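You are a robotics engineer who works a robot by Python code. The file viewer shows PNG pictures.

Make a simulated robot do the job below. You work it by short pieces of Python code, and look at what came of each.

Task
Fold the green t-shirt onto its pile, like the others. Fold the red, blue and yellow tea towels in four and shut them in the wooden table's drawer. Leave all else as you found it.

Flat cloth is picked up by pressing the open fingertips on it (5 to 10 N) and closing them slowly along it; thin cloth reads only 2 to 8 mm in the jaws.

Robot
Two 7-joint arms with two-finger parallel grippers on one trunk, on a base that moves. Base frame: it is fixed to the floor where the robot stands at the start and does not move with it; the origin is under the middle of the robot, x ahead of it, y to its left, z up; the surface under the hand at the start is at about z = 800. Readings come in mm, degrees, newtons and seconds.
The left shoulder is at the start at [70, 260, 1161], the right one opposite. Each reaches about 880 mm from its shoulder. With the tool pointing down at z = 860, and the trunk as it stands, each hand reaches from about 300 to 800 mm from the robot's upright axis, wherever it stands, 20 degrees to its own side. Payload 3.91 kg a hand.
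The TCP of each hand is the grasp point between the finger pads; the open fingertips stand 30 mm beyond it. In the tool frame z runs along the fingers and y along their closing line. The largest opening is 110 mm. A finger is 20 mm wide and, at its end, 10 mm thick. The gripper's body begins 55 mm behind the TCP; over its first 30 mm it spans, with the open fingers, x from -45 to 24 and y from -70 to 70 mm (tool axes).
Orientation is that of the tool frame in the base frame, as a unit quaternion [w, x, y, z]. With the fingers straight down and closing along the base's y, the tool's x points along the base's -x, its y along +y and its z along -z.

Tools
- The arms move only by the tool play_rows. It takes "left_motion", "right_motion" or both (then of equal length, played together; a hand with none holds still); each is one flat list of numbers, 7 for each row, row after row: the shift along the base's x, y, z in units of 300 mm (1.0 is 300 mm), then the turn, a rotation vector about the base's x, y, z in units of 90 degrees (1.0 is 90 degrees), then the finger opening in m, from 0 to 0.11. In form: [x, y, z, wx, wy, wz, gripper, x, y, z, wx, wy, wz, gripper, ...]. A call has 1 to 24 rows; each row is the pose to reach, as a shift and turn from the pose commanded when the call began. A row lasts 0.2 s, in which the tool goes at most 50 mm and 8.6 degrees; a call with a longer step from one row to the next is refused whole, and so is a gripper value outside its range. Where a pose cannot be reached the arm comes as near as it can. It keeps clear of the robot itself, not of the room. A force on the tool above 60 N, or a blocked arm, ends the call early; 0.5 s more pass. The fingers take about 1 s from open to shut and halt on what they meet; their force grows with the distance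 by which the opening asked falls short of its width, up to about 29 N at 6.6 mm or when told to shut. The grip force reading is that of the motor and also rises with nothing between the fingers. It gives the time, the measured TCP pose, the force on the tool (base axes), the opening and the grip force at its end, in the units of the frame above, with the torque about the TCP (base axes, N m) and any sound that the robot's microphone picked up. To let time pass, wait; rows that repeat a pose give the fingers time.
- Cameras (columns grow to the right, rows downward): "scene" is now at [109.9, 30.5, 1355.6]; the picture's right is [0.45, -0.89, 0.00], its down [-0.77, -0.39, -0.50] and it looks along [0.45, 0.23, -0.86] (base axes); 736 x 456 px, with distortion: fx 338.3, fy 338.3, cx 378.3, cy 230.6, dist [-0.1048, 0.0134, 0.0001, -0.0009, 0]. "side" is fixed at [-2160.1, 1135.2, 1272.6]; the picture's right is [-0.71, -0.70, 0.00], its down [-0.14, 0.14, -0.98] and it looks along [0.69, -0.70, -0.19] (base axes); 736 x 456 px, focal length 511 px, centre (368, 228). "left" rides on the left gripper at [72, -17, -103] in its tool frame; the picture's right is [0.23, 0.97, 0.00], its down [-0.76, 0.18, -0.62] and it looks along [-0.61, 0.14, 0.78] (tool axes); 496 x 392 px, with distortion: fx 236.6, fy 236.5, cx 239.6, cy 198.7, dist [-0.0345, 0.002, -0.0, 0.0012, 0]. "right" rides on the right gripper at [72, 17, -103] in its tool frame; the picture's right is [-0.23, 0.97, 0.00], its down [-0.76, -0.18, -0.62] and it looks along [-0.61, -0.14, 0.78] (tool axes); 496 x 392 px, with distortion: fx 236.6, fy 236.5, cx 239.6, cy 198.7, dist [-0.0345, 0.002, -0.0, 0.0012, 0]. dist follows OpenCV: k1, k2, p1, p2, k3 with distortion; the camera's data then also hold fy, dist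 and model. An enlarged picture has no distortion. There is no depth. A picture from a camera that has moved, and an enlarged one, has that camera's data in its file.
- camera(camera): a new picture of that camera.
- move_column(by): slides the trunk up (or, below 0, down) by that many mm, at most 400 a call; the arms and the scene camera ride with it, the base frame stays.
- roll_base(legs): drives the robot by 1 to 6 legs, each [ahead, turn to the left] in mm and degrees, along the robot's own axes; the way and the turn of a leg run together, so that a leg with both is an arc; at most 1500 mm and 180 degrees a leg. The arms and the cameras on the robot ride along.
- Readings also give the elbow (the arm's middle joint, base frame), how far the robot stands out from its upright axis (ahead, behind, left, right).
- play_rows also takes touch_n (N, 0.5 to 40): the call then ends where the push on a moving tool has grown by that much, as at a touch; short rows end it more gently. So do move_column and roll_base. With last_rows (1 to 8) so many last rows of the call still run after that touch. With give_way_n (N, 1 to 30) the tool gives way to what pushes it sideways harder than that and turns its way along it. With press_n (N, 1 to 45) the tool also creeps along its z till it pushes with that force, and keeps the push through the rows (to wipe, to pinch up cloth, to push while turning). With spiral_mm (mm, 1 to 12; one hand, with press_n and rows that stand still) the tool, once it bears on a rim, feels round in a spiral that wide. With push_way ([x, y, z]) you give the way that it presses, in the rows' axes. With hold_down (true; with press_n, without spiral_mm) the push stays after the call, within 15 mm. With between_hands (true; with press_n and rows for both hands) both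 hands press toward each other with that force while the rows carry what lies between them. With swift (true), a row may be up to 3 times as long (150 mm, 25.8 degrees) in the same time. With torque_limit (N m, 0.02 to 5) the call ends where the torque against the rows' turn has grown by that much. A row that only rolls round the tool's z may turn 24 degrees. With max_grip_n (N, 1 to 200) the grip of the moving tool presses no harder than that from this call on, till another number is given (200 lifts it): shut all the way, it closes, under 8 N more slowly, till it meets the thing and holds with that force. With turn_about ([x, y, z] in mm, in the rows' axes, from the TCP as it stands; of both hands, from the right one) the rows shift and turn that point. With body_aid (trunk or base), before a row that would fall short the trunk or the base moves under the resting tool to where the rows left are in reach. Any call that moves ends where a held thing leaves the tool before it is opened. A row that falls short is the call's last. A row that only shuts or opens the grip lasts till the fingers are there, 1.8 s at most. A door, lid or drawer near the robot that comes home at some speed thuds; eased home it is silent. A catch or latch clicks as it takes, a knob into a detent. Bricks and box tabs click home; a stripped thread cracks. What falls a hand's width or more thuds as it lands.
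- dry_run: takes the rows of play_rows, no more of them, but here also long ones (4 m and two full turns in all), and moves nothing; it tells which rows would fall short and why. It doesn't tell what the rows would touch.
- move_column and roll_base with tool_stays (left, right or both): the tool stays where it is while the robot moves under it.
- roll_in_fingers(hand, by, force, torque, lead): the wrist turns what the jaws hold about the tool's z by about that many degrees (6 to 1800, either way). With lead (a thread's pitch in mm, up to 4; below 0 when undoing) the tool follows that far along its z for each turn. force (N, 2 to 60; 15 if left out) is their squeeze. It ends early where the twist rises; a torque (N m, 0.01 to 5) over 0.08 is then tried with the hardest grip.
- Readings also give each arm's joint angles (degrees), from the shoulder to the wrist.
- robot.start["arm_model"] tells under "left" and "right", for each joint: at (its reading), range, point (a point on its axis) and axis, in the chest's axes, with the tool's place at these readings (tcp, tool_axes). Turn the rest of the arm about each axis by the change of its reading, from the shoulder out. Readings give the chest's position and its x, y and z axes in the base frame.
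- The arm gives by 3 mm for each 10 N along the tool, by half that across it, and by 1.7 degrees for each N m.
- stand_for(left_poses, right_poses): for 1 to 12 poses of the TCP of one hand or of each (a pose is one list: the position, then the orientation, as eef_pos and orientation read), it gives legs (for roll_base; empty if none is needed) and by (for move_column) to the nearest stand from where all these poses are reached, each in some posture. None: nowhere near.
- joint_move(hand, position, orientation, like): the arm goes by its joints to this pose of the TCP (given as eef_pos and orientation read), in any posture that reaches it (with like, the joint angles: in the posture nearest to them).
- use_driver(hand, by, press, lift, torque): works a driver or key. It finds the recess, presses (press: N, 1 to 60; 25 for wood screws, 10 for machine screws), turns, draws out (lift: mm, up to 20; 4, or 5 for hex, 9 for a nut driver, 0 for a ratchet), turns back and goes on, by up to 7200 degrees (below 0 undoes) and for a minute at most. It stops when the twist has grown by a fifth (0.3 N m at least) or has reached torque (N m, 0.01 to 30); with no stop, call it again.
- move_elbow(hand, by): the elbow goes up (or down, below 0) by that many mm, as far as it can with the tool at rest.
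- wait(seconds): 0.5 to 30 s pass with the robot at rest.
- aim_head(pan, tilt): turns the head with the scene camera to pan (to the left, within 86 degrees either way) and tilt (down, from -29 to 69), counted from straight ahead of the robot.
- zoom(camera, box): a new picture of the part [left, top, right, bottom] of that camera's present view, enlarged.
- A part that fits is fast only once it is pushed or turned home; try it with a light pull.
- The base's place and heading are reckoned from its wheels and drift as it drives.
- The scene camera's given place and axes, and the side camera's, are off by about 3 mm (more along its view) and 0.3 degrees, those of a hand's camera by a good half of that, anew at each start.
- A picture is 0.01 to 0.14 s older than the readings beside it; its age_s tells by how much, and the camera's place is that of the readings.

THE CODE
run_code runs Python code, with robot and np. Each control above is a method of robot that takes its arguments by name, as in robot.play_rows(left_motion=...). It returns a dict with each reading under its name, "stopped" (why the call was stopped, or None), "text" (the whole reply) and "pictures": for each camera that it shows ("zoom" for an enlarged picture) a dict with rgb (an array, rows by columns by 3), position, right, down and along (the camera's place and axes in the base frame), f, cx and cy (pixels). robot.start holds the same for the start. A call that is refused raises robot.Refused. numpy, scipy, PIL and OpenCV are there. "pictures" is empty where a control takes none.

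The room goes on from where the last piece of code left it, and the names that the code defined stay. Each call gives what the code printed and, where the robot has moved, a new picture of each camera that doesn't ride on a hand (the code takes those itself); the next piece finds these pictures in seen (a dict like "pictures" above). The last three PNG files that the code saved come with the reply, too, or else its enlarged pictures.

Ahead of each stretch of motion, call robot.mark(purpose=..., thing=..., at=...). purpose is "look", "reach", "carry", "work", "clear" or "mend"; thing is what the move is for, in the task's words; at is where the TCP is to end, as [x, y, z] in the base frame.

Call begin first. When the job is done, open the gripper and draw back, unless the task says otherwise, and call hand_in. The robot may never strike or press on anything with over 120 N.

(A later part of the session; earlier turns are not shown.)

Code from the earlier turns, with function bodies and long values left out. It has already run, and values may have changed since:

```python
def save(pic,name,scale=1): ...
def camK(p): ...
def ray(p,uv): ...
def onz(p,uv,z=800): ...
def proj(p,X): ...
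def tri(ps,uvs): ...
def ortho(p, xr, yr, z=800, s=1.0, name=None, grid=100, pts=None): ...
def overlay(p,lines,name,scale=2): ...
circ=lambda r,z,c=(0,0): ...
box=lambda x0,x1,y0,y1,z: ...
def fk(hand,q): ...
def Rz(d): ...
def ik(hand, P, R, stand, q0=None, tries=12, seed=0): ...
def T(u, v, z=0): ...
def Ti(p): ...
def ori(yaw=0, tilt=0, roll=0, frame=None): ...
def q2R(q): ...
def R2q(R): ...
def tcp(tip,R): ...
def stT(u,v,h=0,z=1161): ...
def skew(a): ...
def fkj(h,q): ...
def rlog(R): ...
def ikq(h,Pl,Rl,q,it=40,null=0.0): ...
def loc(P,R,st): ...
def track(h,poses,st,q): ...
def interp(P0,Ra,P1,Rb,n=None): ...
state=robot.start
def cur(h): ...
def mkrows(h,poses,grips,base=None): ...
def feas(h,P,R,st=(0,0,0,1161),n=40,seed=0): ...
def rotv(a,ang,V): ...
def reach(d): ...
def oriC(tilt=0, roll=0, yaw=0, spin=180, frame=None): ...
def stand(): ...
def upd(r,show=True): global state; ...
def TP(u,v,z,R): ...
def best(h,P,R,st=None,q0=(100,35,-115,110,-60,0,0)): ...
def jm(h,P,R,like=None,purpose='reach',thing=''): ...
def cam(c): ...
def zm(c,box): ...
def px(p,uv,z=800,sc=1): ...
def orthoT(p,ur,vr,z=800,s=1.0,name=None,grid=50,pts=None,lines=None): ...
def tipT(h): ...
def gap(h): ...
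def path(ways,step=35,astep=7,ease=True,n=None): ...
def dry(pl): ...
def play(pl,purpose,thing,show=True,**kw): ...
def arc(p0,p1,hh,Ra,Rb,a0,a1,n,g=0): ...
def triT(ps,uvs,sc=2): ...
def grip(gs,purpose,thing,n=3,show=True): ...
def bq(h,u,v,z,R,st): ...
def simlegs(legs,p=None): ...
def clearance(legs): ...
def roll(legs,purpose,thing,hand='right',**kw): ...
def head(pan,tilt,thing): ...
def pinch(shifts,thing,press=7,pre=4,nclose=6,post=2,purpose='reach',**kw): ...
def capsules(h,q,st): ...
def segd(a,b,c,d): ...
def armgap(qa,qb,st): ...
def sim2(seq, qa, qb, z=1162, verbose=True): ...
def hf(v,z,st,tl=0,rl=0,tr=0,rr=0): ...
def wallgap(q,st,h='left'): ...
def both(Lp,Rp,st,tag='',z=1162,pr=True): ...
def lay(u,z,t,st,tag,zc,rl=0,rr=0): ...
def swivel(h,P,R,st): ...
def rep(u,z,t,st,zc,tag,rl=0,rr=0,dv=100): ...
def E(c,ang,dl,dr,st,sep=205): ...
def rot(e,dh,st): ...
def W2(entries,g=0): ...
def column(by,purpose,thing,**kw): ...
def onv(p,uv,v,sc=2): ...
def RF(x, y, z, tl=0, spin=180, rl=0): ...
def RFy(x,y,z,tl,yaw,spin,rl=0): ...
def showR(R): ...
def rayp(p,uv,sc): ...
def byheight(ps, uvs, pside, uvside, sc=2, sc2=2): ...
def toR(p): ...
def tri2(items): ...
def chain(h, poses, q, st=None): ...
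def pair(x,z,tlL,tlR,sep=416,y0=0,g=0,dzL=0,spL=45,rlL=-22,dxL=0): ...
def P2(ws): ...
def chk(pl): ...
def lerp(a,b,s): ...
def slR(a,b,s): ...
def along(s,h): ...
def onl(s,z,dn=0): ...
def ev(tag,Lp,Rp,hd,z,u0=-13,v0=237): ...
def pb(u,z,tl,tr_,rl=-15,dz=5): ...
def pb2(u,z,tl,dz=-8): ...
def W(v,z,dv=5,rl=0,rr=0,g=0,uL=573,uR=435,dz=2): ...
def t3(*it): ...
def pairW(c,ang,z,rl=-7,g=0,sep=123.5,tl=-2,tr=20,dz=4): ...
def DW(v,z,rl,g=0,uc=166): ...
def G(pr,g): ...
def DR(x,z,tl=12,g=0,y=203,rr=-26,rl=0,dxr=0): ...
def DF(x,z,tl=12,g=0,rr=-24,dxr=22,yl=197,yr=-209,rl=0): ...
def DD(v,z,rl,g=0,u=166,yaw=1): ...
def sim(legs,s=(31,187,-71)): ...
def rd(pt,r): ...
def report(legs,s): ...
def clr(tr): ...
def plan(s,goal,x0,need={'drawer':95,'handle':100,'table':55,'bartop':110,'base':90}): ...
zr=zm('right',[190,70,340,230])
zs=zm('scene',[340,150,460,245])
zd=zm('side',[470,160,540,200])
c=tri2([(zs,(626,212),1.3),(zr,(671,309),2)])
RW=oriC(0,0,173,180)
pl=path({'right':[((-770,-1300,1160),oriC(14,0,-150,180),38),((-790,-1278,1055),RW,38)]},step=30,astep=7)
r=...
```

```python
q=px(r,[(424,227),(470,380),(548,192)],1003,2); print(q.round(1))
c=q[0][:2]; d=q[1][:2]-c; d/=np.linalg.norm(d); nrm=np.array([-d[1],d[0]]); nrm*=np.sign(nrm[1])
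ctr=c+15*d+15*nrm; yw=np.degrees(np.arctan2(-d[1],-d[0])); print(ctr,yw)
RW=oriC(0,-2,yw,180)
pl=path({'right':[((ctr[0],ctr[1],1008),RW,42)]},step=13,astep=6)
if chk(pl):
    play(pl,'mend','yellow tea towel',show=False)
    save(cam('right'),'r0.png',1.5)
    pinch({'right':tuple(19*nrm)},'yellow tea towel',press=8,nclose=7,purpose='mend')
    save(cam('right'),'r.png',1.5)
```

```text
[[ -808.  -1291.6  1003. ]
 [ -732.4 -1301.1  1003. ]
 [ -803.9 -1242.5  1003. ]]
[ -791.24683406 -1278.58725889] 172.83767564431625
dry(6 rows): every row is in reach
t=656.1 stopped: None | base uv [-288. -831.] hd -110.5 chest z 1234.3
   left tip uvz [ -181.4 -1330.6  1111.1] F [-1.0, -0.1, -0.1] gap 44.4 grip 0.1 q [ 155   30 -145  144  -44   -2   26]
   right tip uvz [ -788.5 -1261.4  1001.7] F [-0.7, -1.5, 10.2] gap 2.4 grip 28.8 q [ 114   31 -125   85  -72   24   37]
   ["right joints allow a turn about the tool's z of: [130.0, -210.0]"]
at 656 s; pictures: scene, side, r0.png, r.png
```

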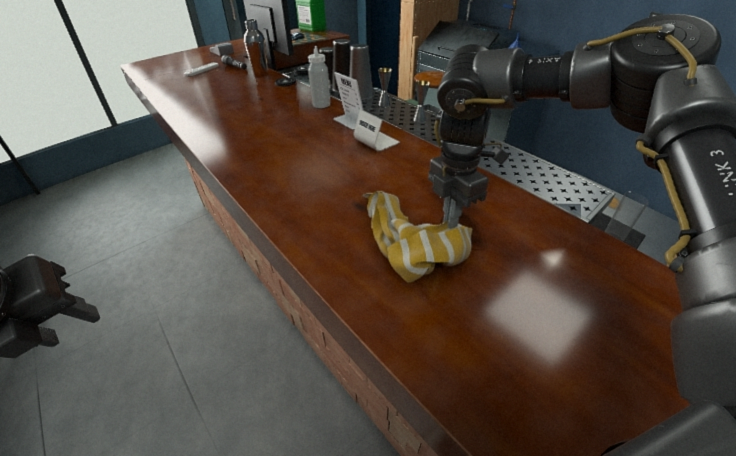

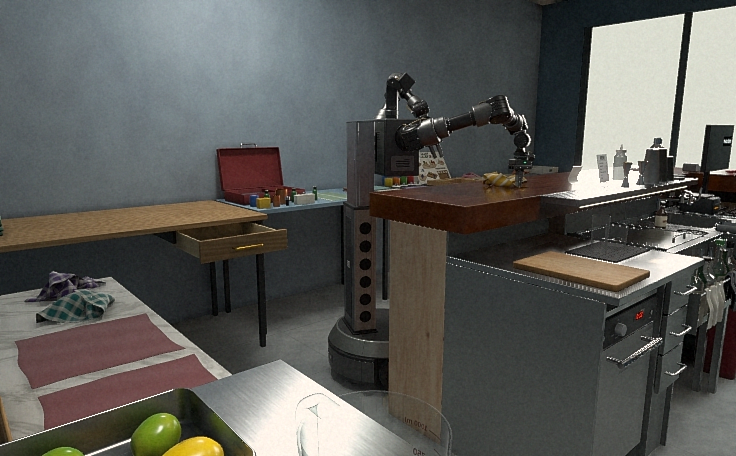

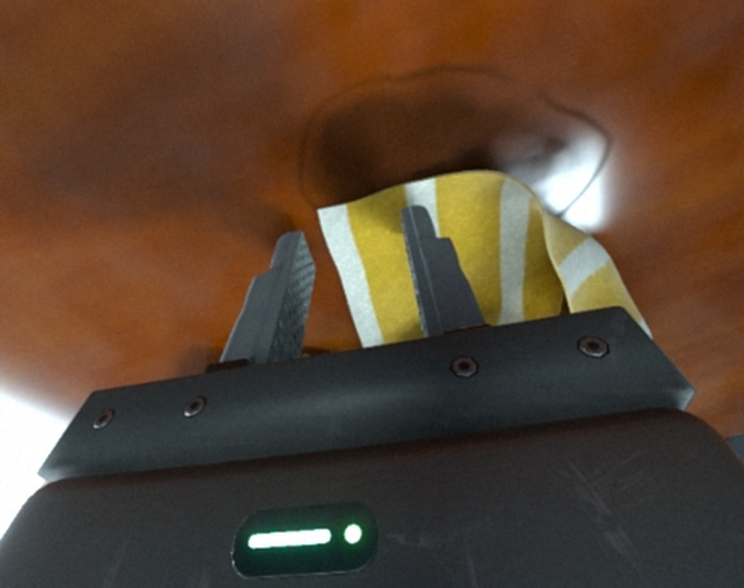

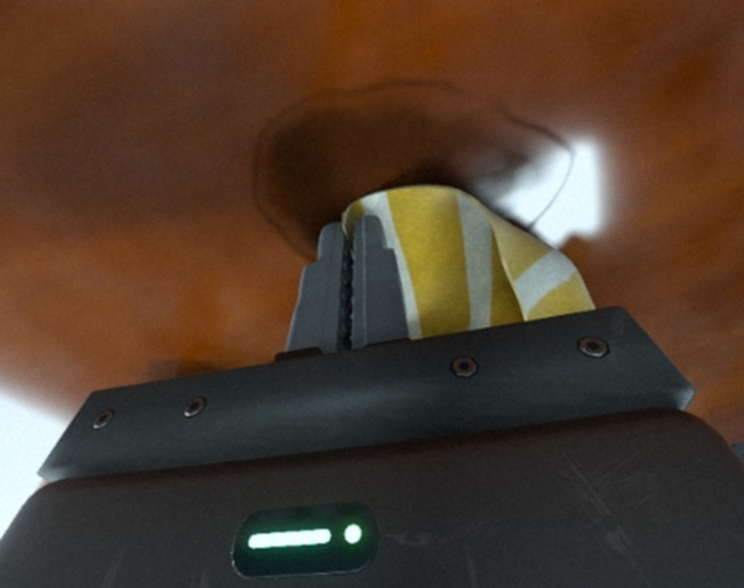

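```python
pl=path({'right':[G(RF(580,-305,1170,12,105),0),G(RF(595,-270,1340,38,110),0),G(RF(612,-215,1480,58,116),0),G(RF(620,-120,1535,66,120),0)]},step=30,astep=6)
print(len(pl['right'][0]))
if chk(pl):
    play(pl,'carry','yellow tea towel')
    save(zm('side',[420,30,570,200]),'z2.png',1.3)
```

```text
22
dry(22 rows): every row is in reach
t=661.0 stopped: None | base uv [-288. -831.] hd -110.5 chest z 1234.2
   left tip uvz [ -182.1 -1331.   1111. ] F [-1.0, -0.2, -0.1] gap 44.4 grip 0.0 q [ 155   30 -145  144  -44   -2   26]
   right tip uvz [ -616.6 -1369.7  1531.4] F [0.7, 0.3, 0.0] gap 2.4 grip 29.5 q [ 158   12 -113   80  -67    5   40]
   ["right joints allow a turn about the tool's z of: [140.0, -220.0]"]
at 661 s; pictures: scene, side, z2.png
```

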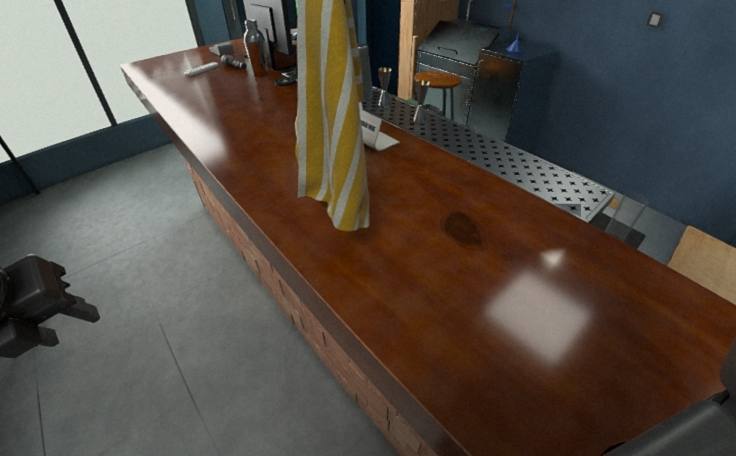

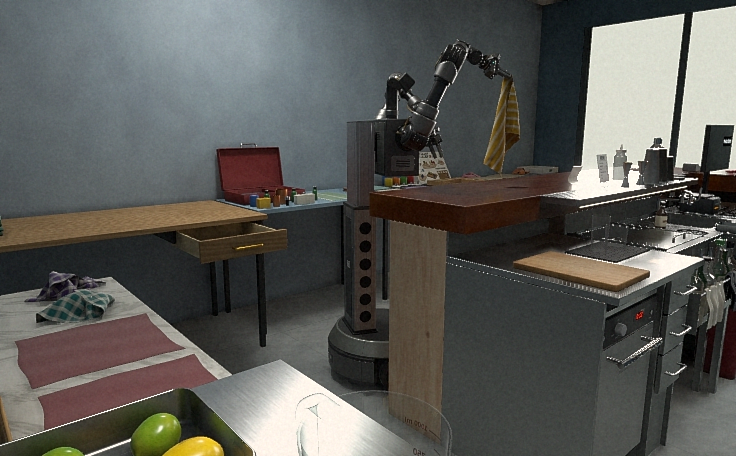

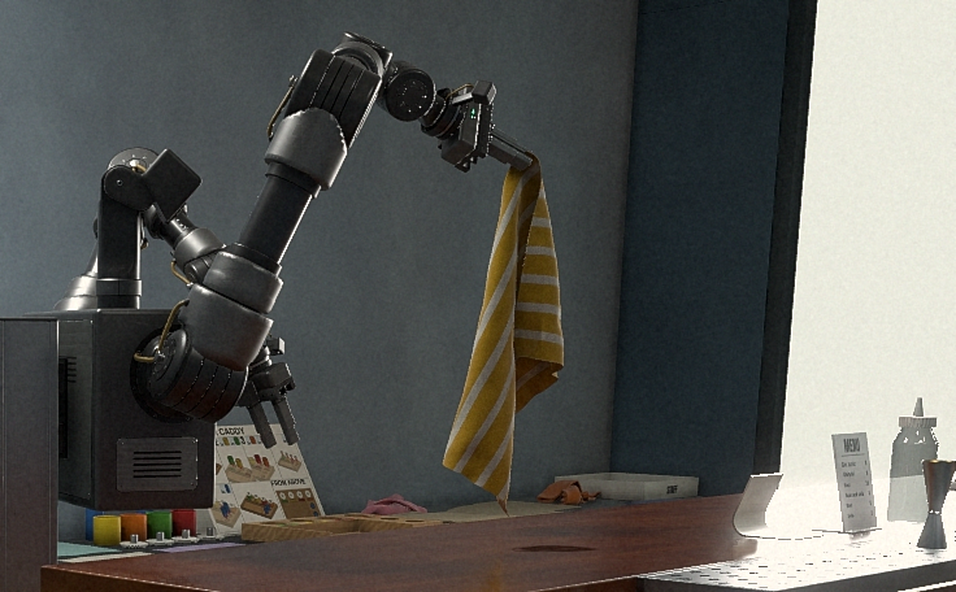

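```python
s=(-288,-831,-110.5)
LG=plan(s,np.array([31,190,-24]),[[-80,19],[-900,0],[-120,92],[370,-25]],need={'drawer':60,'handle':105,'table':55,'bartop':110,'base':70})
```

```text
[[-111.0, 22.0], [-910.0, -3.0], [-119.0, 93.0], [380.0, -25.0]] 27.1
end [ 25. 191. -23.] column {'drawer': 87, 'handle': 109, 'table': 261, 'bartop': 143} base-bar 72
at 661 s; pictures: none, as the robot has not moved
```

```python
r_=roll([[-111,22],[-910,-3],[-119,93],[384,-26]],'carry','yellow tea towel')
print([l for l in state['text'].split('\n') if not l.startswith(('left_','right_','chest'))])
head(4,52,'yellow tea towel')
```

```text
t=673.7 stopped: None | base uv [ 21. 237.] hd -21.9 chest z 1233.7
   left tip uvz [ 531.2  323.4 1110.3] F [0.6, -1.0, -0.2] gap 44.4 grip 0.1 q [ 155   29 -146  144  -44   -2   26]
   right tip uvz [ 558.3 -112.8 1530.3] F [-0.4, 0.5, 0.2] gap 2.4 grip 29.1 q [ 158   12 -113   80  -68    5   40]
['clock: 673.7', 'trunk travel left (down, up): [-744.0, 196.0]', 'robot x, y, heading: [43.1, 233.6, -27.4]', 'stands out: [630.0, 280.0, 510.0, 390.0]', 'head pan, tilt: [-17.9, 42.0]']
at 675 s; pictures: scene, side
```

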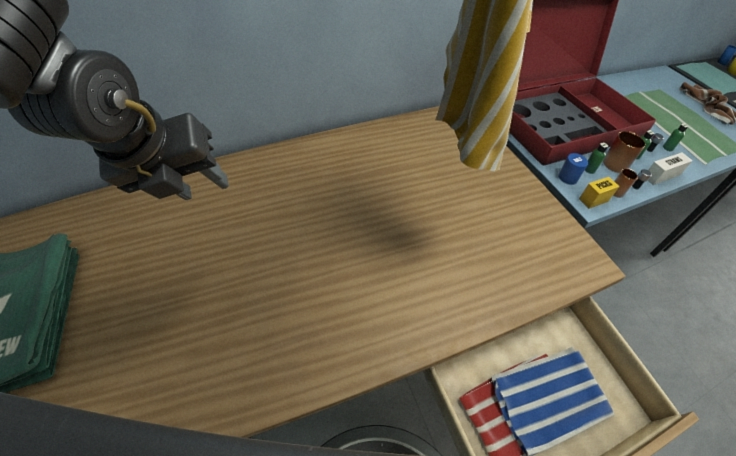

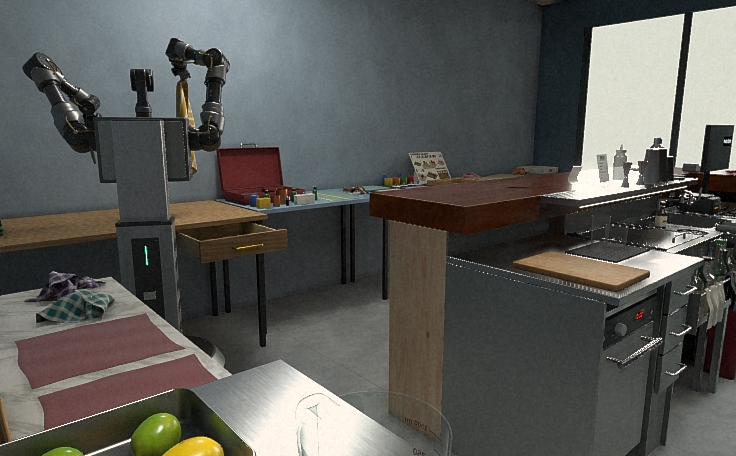

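```python
p=cam('scene')
print('table corner now',px(p,[(624,277)],801).round(),'(was about 298,-467)')
pl=path(P2([
 (G(RF(470,300,1060,45,240),46),G(RF(635,-80,1470,60,122),0)),
 (G(RFy(505,235,985,84,-48,0),46),G(RF(650,-40,1400,56,124),0)),
]),step=30,astep=7)
print(len(pl['left'][0]))
if chk(pl):
    play(pl,'reach','yellow tea towel')
```

```text
table corner now [[ 315. -450.  801.]] (was about 298,-467)
24
dry(24 rows): left hand would fall short: row 2, 3, 4, 5, 6, 7, 8, 9, 10, 11 (row 2: joint 3, 4 at its end (1 is at the shoulder); short by 10.0 mm and 5.0 degrees; another posture of the arm reaches the last pose; with body_aid the robot looks for a place from which the rows are in reach)
at 679 s; pictures: scene, side
```

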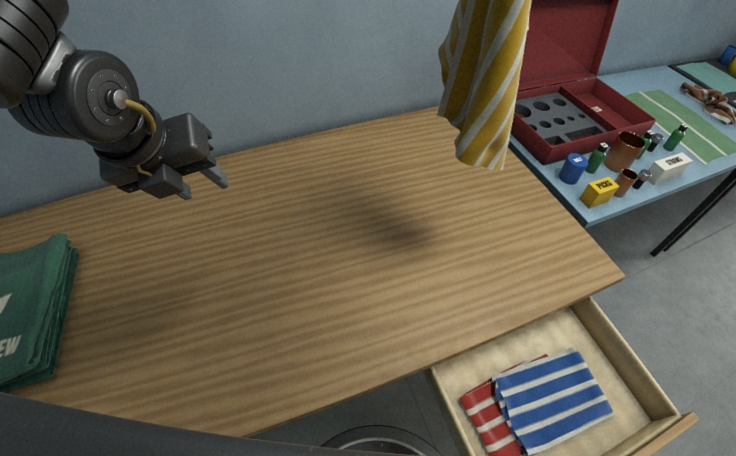

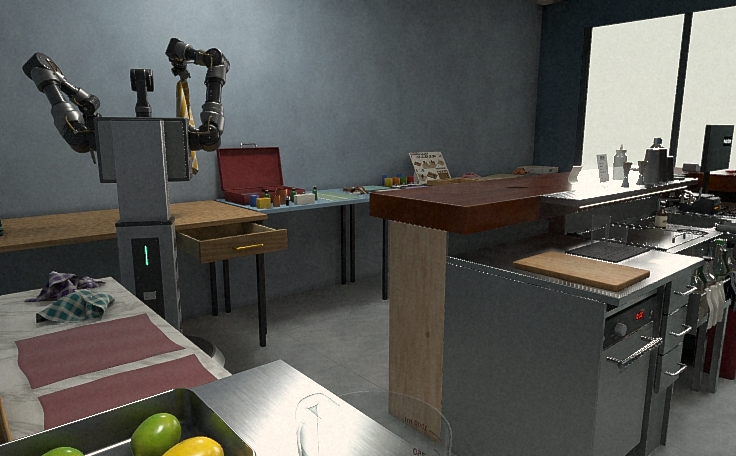

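```python
l=cam('left'); save(l,'l.png',2)
zs=zm('scene',[350,110,490,230]); save(zs,'z1.png',1.3)
```

```text
at 680 s; pictures: l.png, z1.png
```

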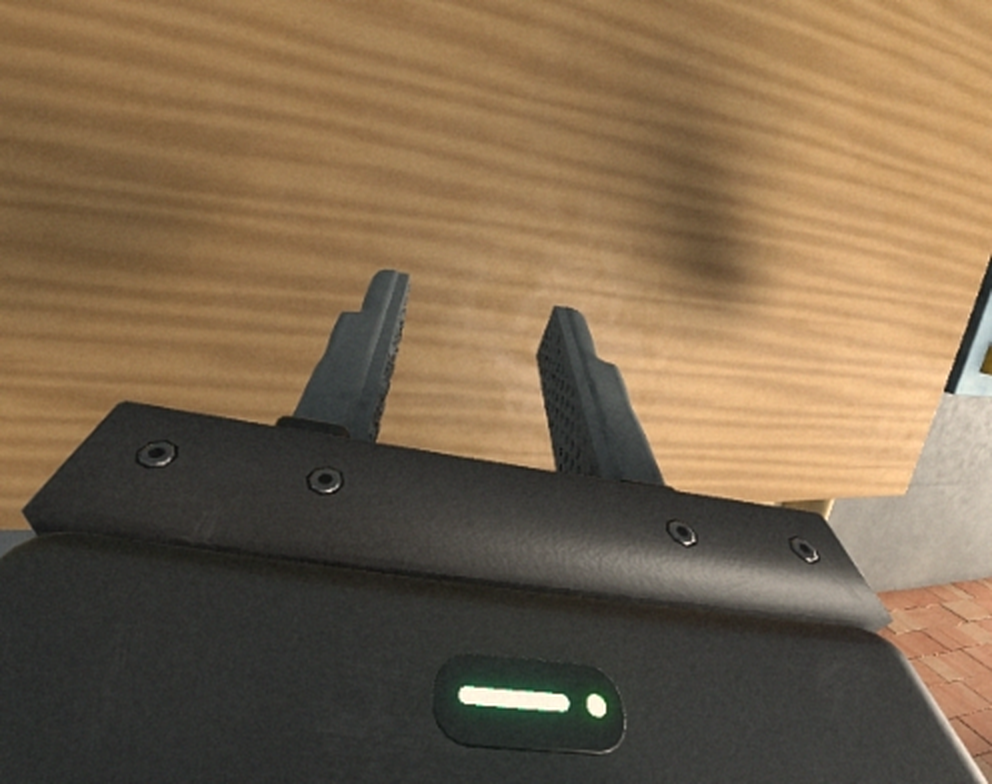

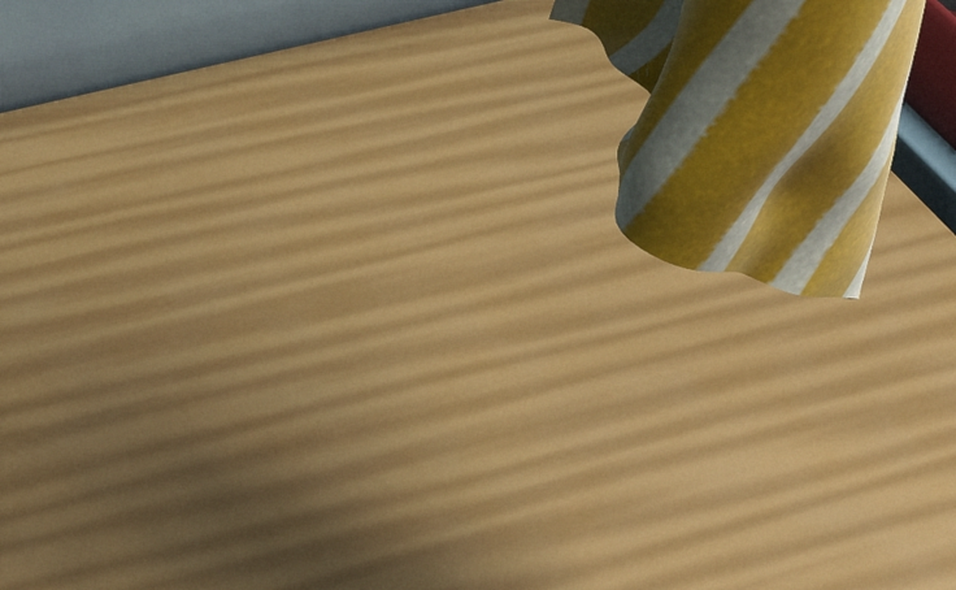

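```python
pl=path(P2([
 (G(RF(560,285,1050,32,232),46),G(RF(635,-85,1480,62,122),0)),
 (G(RFy(570,250,1005,60,-40,-38),46),G(RF(645,-55,1425,58,123),0)),
 (G(RFy(530,215,985,84,-48,0),46),G(RF(650,-40,1400,56,124),0)),
]),step=32,astep=7.5)
print(len(pl['left'][0]))
if chk(pl):
    play(pl,'reach','yellow tea towel')
```

```text
22
dry(22 rows): every row is in reach
t=685.6 stopped: None | base uv [ 21. 237.] hd -21.9 chest z 1232.8
   left tip uvz [594.5 239.3 983.8] F [1.0, 0.6, 0.2] gap 44.4 grip 0.1 q [  68   66 -115  120   32   -1   61]
   right tip uvz [ 608.4  -43.  1400. ] F [-0.3, 0.5, 0.0] gap 2.4 grip 28.9 q [ 147    2 -112   82  -68    4   46]
   ["left joints allow a turn about the tool's z of: [230.0, -110.0]", "right joints allow a turn about the tool's z of: [130.0, -230.0]"]
at 686 s; pictures: scene, side
```

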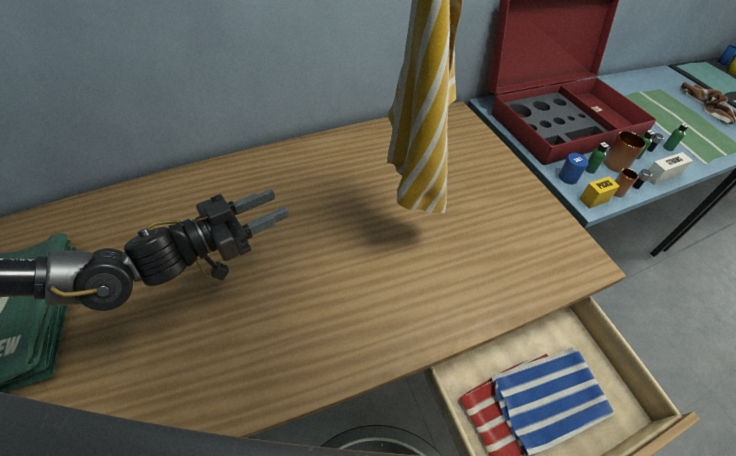

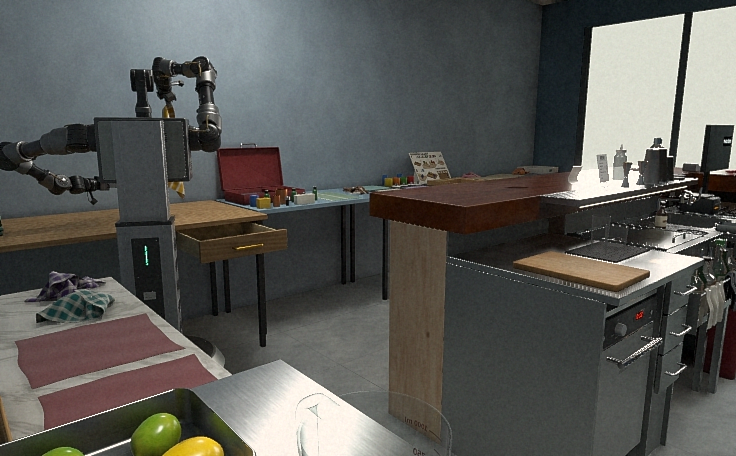

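```python
l=cam('left'); save(l,'l.png',2)
zs=zm('scene',[350,105,480,225]); save(zs,'z1.png',1.3)
zl=zm('left',[130,40,290,170]); save(zl,'z3.png',2)
```

```text
at 688 s; pictures: l.png, z1.png, z3.png
```

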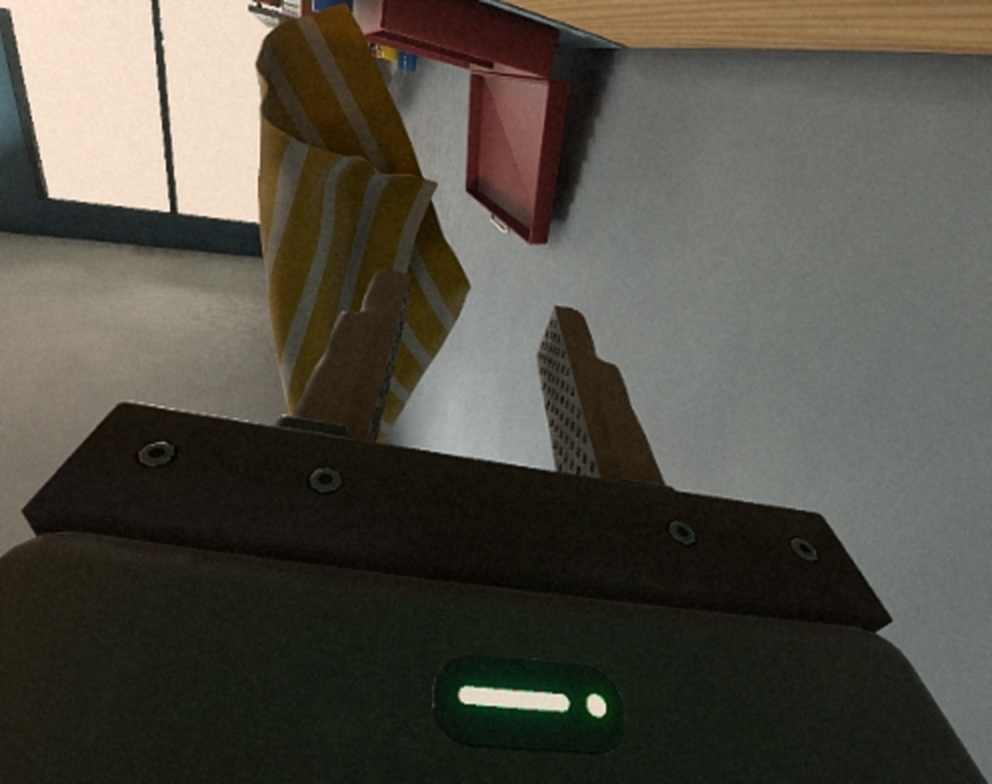

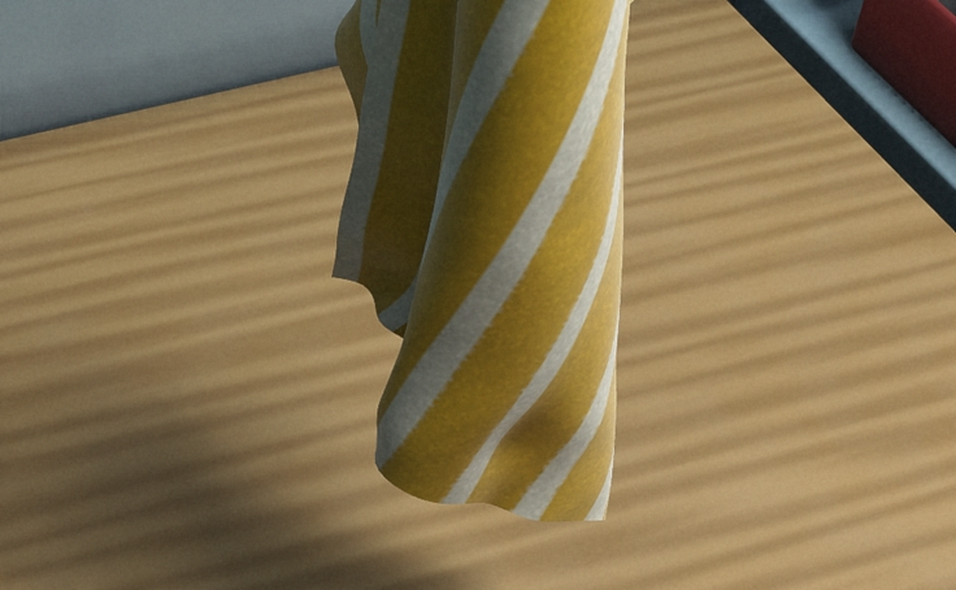

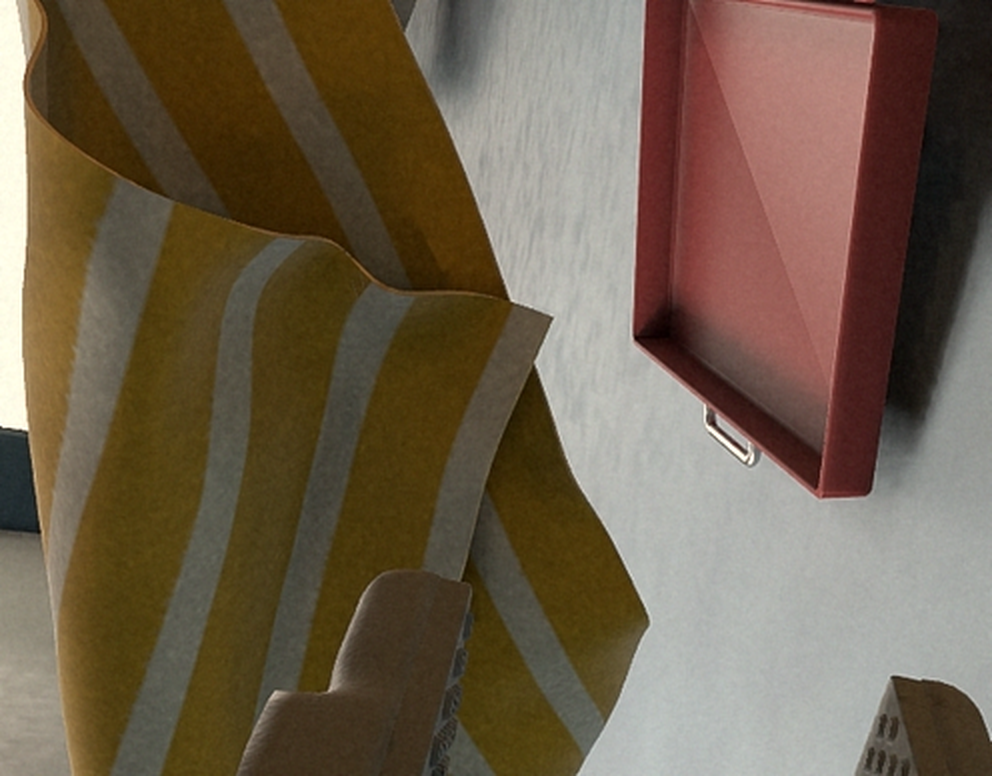

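```python
for n,a,b in [('white corner',(332,277),(553,318)),('w/y hem',(359,281),(511,302)),('s7 hem a',(378,315),(412,294)),('s7 hem b',(392,332),(372,284))]:
    r2=tri2([(zs,a,1.3),(zl,b,2)]); print(n,toR(r2[0]),r2[1])
```

```text
white corner [665.3  30.1 982.8] [0.6, 0.6]
w/y hem [662.2  18.1 983.1] [0.3, 0.3]
s7 hem a [639.    9.2 985.2] [0.3, 0.3]
s7 hem b [630.7   3.5 984.5] [0.4, 0.4]
at 688 s; pictures: none, as the robot has not moved
```

```python
pl=path(P2([(G(RFy(578,130,995,85,-68,0),42),G(RFy(665,-40,1400,56,50,124),0))]),step=25,astep=5)
print(len(pl['left'][0]))
if chk(pl):
    play(pl,'reach','yellow tea towel')
```

```text
12
dry(12 rows): every row is in reach
t=690.9 stopped: None | base uv [ 21. 237.] hd -21.9 chest z 1233.9
   left tip uvz [604.6 141.2 995.4] F [1.5, 0.8, 0.8] gap 41.2 grip 0.1 q [  75   52 -113  102   22   18   72]
   right tip uvz [ 622.6  -49.3 1400. ] F [-0.4, 0.5, 0.0] gap 2.4 grip 28.5 q [ 136   23 -108   79  -38   25   -1]
   ["left joints allow a turn about the tool's z of: [250.0, -100.0]", "right joints allow a turn about the tool's z of: [200.0, -190.0]"]
at 691 s; pictures: scene, side
```

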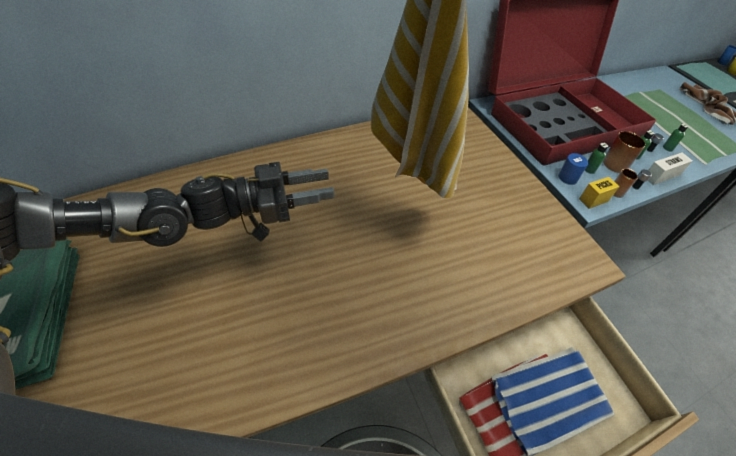

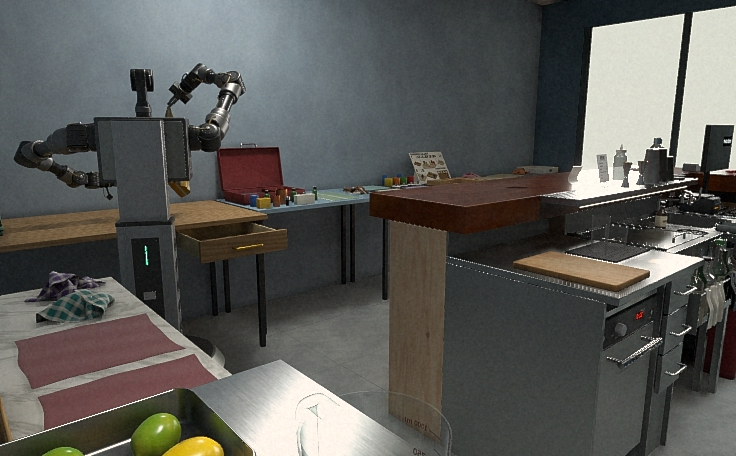

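```python
l=cam('left'); save(l,'l.png',2)
zs=zm('scene',[350,105,480,225]); save(zs,'z1.png',1.3)
zl=zm('left',[150,50,310,180]); save(zl,'z3.png',2)
```

```text
at 692 s; pictures: l.png, z1.png, z3.png
```

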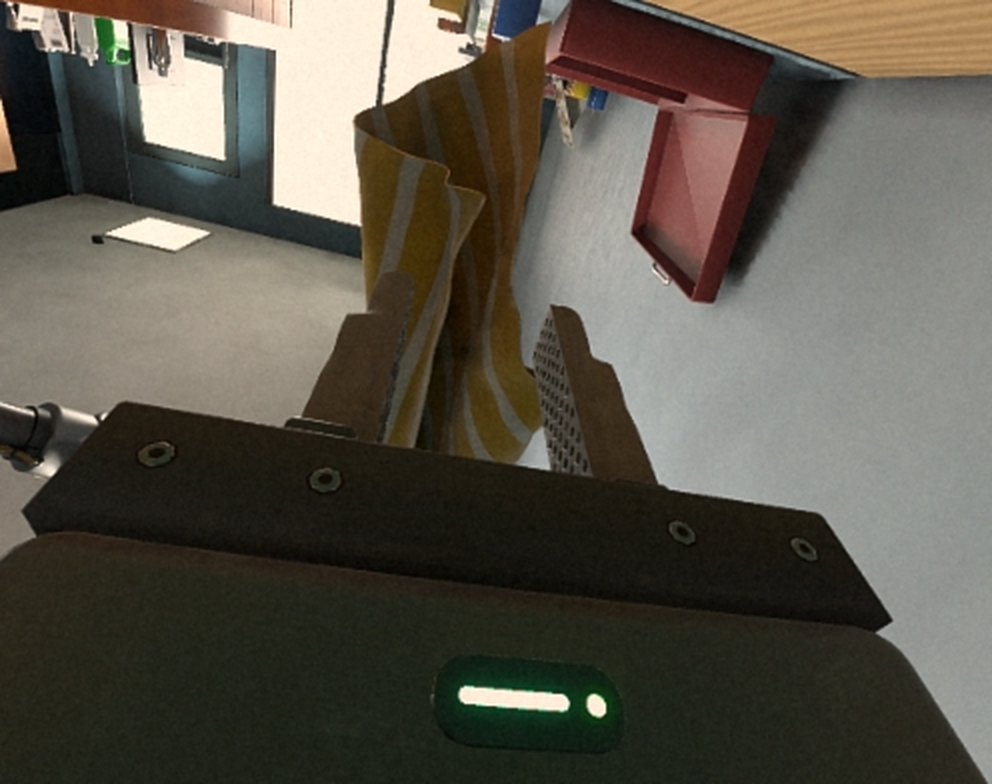

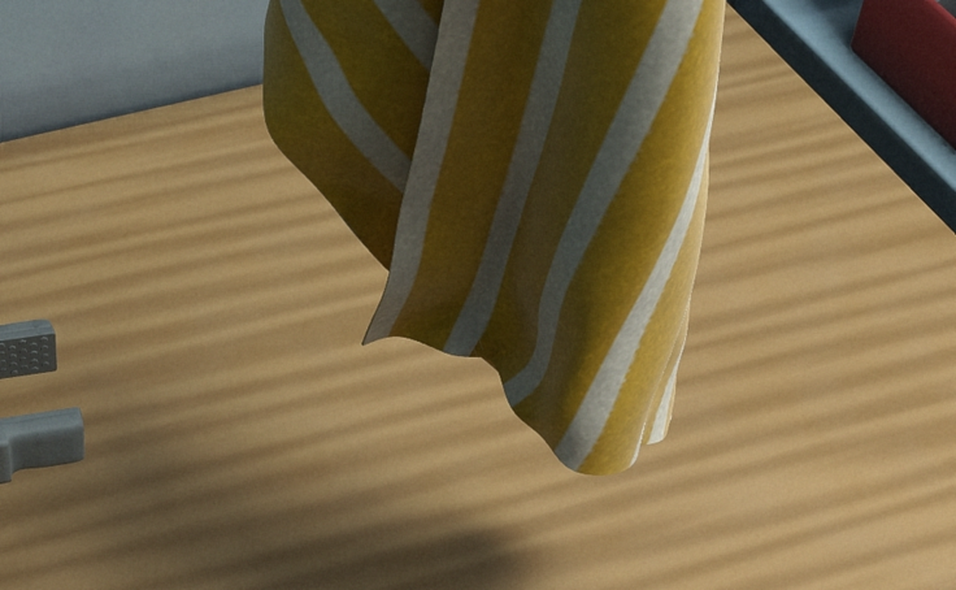

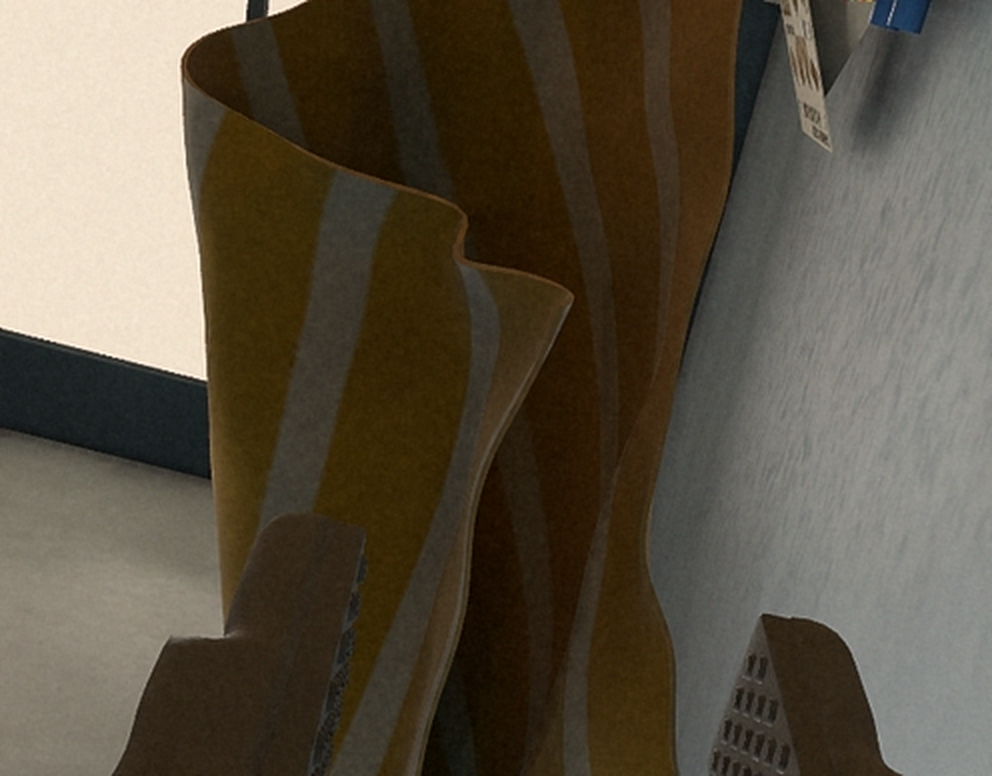

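```python
r2=tri2([(zs,(362,345),1.3),(zl,(573,298),2)]); c=toR(r2[0]); print(c,r2[1])
r3=tri2([(zs,(447,352),1.3),(zl,(490,266),2)]); print(toR(r3[0]),r3[1])
yw=-78; d=np.array([np.cos(np.radians(yw)),np.sin(np.radians(yw))])
tp=c[:2]+24*d+np.array([-3,0]); pre=tp-55*d; zc=c[2]+13
pl=path({'left':[G(RFy(pre[0],pre[1],zc+3,85,yw+3,0),42),G(RFy(tp[0],tp[1],zc,85,yw,0),42)]},step=18,astep=5)
if max(r2[1])<3 and chk(pl):
    play(pl,'reach','yellow tea towel',show=False)
    save(zm('scene',[350,125,450,205]),'z0.png',1.3)
    grip({'left':0},'reach','yellow tea towel',n=4)
    save(zm('scene',[350,125,450,205]),'z1.png',1.3)
```

```text
[626.   15.2 981.6] [0.1, 0.1]
[622.8 -19.2 984.4] [1.2, 1.2]
dry(11 rows): every row is in reach
t=696.3 stopped: None | base uv [ 21. 237.] hd -21.9 chest z 1233.8
   left tip uvz [600.1  -5.5 994.5] F [1.2, 0.8, 0.3] gap 2.0 grip 27.0 q [  76   30 -110   83   19   24   78]
   right tip uvz [ 622.6  -49.4 1399.9] F [0.1, 0.3, 0.2] gap 2.4 grip 28.4 q [ 136   23 -108   79  -38   25   -1]
   ["left joints allow a turn about the tool's z of: [270.0, -150.0]"]
at 696 s; pictures: scene, side, z0.png, z1.png
```

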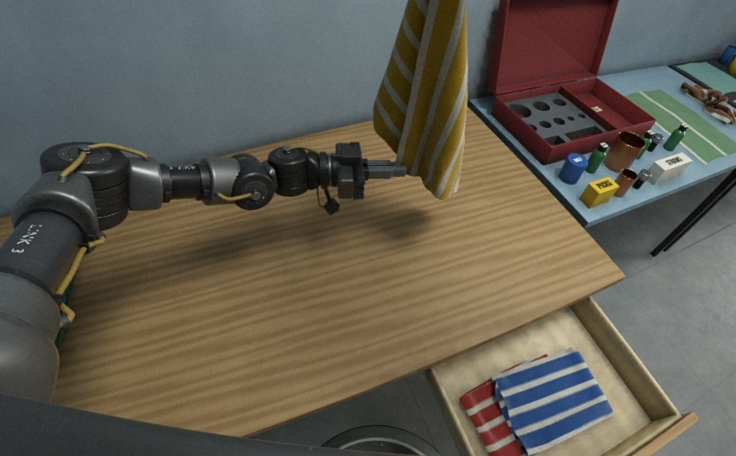

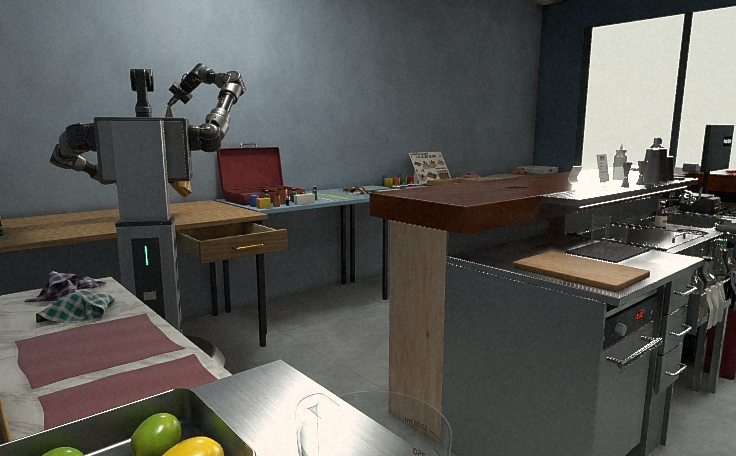

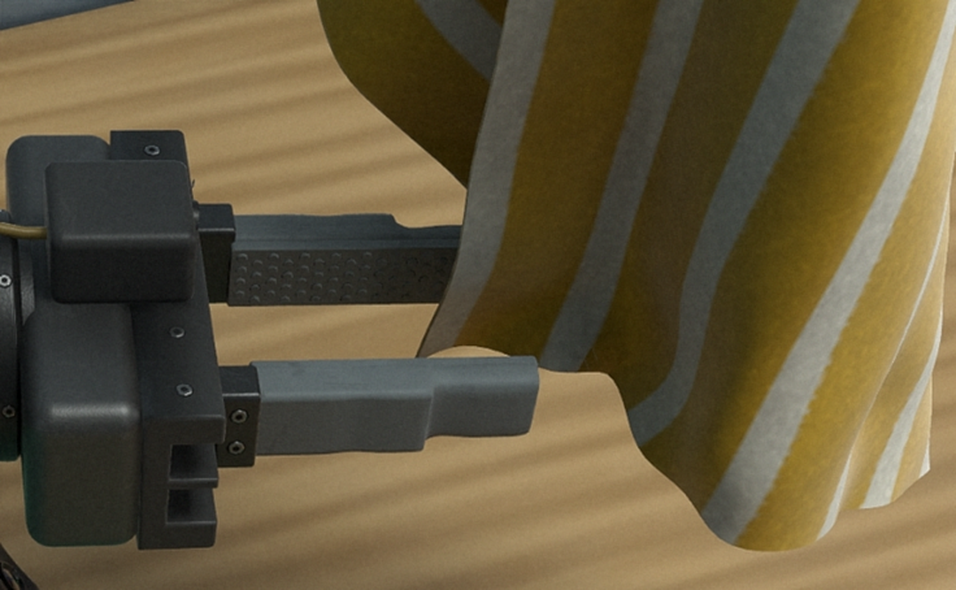

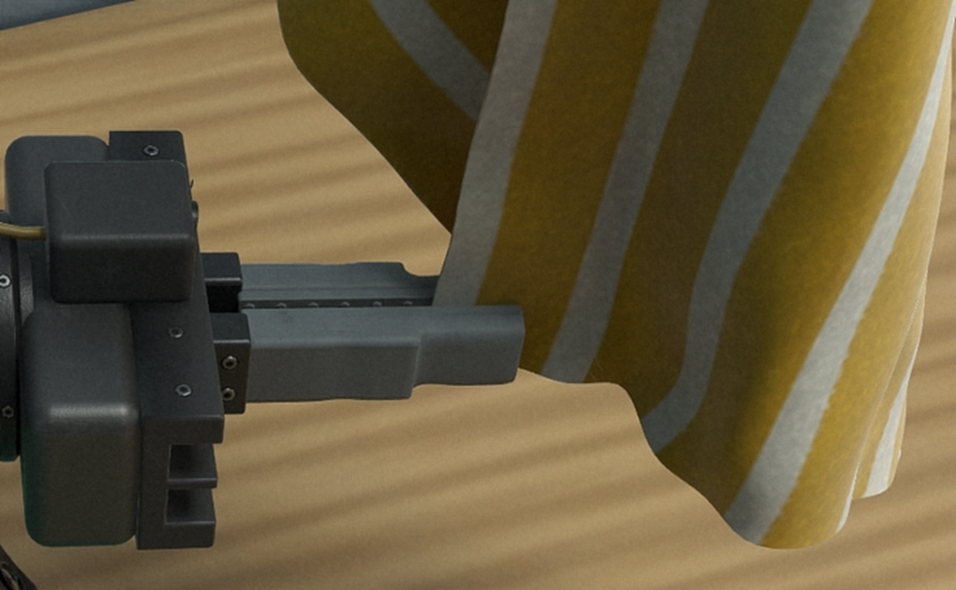

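```python
pl=path(P2([
 (G(RFy(635,60,1050,68,-78,0),0),G(RFy(660,-95,1325,46,42,116),0)),
 (G(RFy(645,150,1115,40,-68,-12),0),G(RFy(655,-165,1215,30,25,103),0)),
 (G(RF(655,206,1150,18,270),0),G(RF(655,-206,1150,18,90),0)),
]),step=30,astep=7)
print(len(pl['left'][0]))
if chk(pl):
    play(pl,'work','yellow tea towel')
    save(cam('left'),'l.png',1.5); save(cam('right'),'r.png',1.5)
```

```text
16
dry(16 rows): every row is in reach
t=702.3 stopped: None | base uv [ 21. 237.] hd -21.9 chest z 1233.7
   left tip uvz [ 705.4  182.5 1149.9] F [0.8, -1.0, -0.2] gap 2.0 grip 26.9 q [ 130   17 -127   84  -62   24   66]
   right tip uvz [ 551.2 -199.8 1149.7] F [-0.4, 0.6, 0.4] gap 2.4 grip 28.8 q [ 126   20 -119   83  -70   20   62]
   ["left joints allow a turn about the tool's z of: [240.0, -110.0]", "right joints allow a turn about the tool's z of: [110.0, -240.0]"]
at 703 s; pictures: scene, side, l.png, r.png
```

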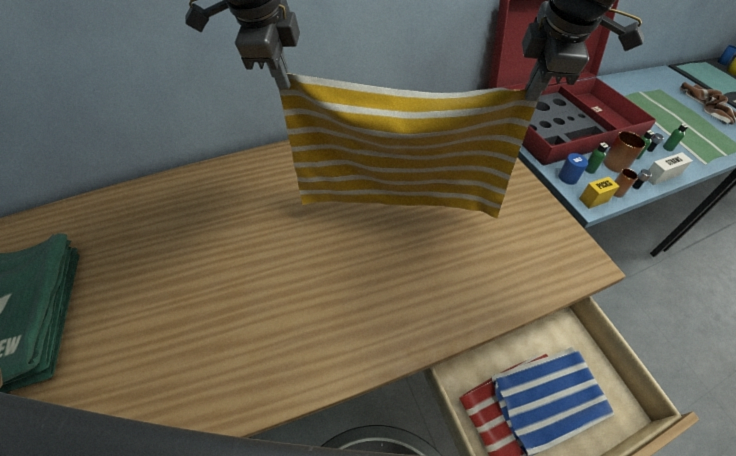

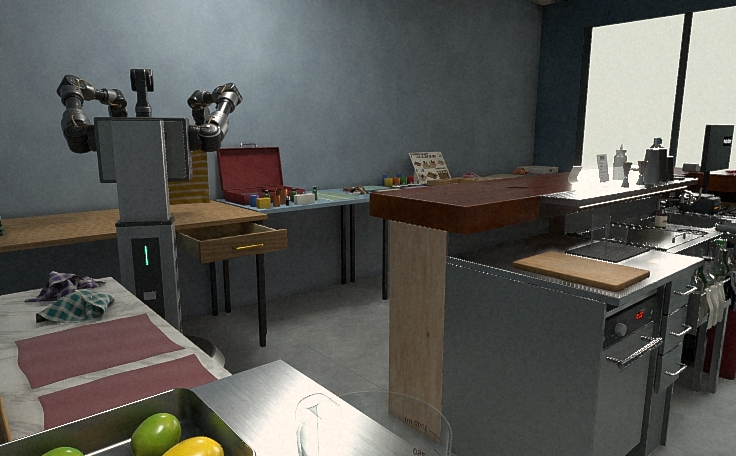

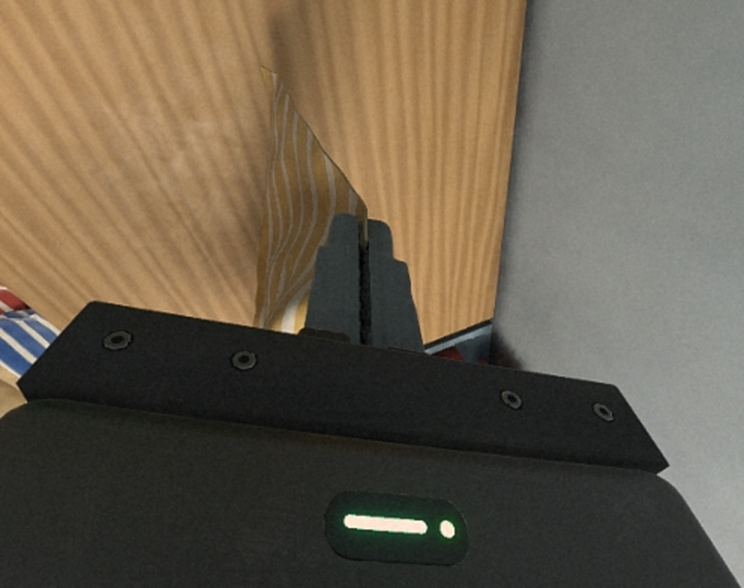

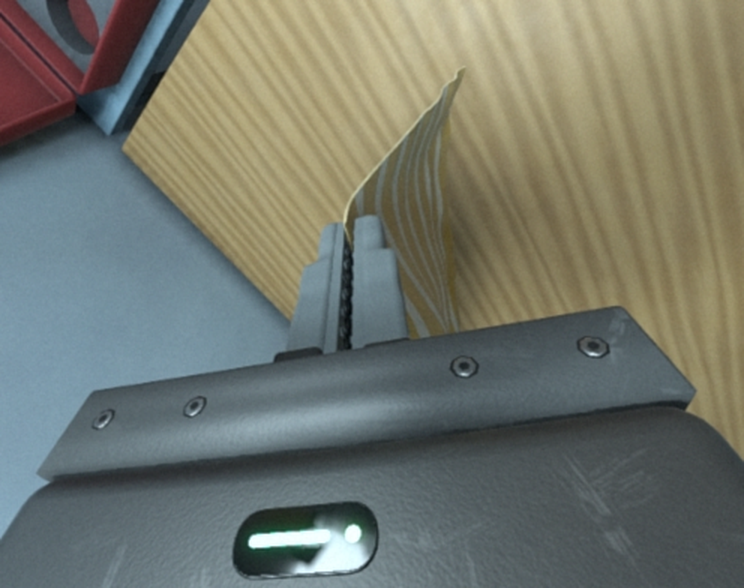

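```python
p=cam('scene'); l=cam('left'); r=cam('right')
a=tri2([(p,(303,203),1),(l,(261,66),1.5)]); b=tri2([(p,(497,217),1),(r,(464,69),1.5)])
print(toR(a[0]),a[1],toR(b[0]),b[1])
def YD(x,z,tl=12,g=0,y=210,dxr=0,dzr=0,dy=0): return (G(RF(x,y+dy,z,tl,270),g),G(RF(x+dxr,-y+dy,z+dzr,tl,90),g))
hang=1150-(a[0][2]+b[0][2])/2; print('hang',hang)
zc=803+hang
pl=path(P2([YD(672,zc+28,17),YD(650,zc-8,15),YD(585,zc-70,11),YD(492,zc-158,6)]),step=22,astep=6)
print(len(pl['left'][0]),zc)
if 260<hang<300 and chk(pl):
    play(pl,'work','yellow tea towel')
    l=cam('left'); r=cam('right')
    save(l,'l.png',1.5); save(r,'r.png',1.5)
```

```text
[642.  219.7 861.9] [2.6, 2.6] [ 635.9 -224.8  861.4] [2.6, 2.6]
hang 288.35
16 1091.35
dry(16 rows): every row is in reach
t=706.9 stopped: None | base uv [ 21. 237.] hd -21.9 chest z 1233.6
   left tip uvz [555.4 247.4 933.5] F [0.5, -1.4, -0.2] gap 2.0 grip 27.6 q [ 111   27 -124  117  -60    0   86]
   right tip uvz [ 398.1 -141.4  933.8] F [-0.2, 0.5, 0.3] gap 2.4 grip 28.8 q [ 109   28 -121  118  -63   -1   86]
   ["left joints allow a turn about the tool's z of: [260.0, -90.0]", "right joints allow a turn about the tool's z of: [80.0, -260.0]"]
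at 707 s; pictures: scene, side, l.png, r.png
```

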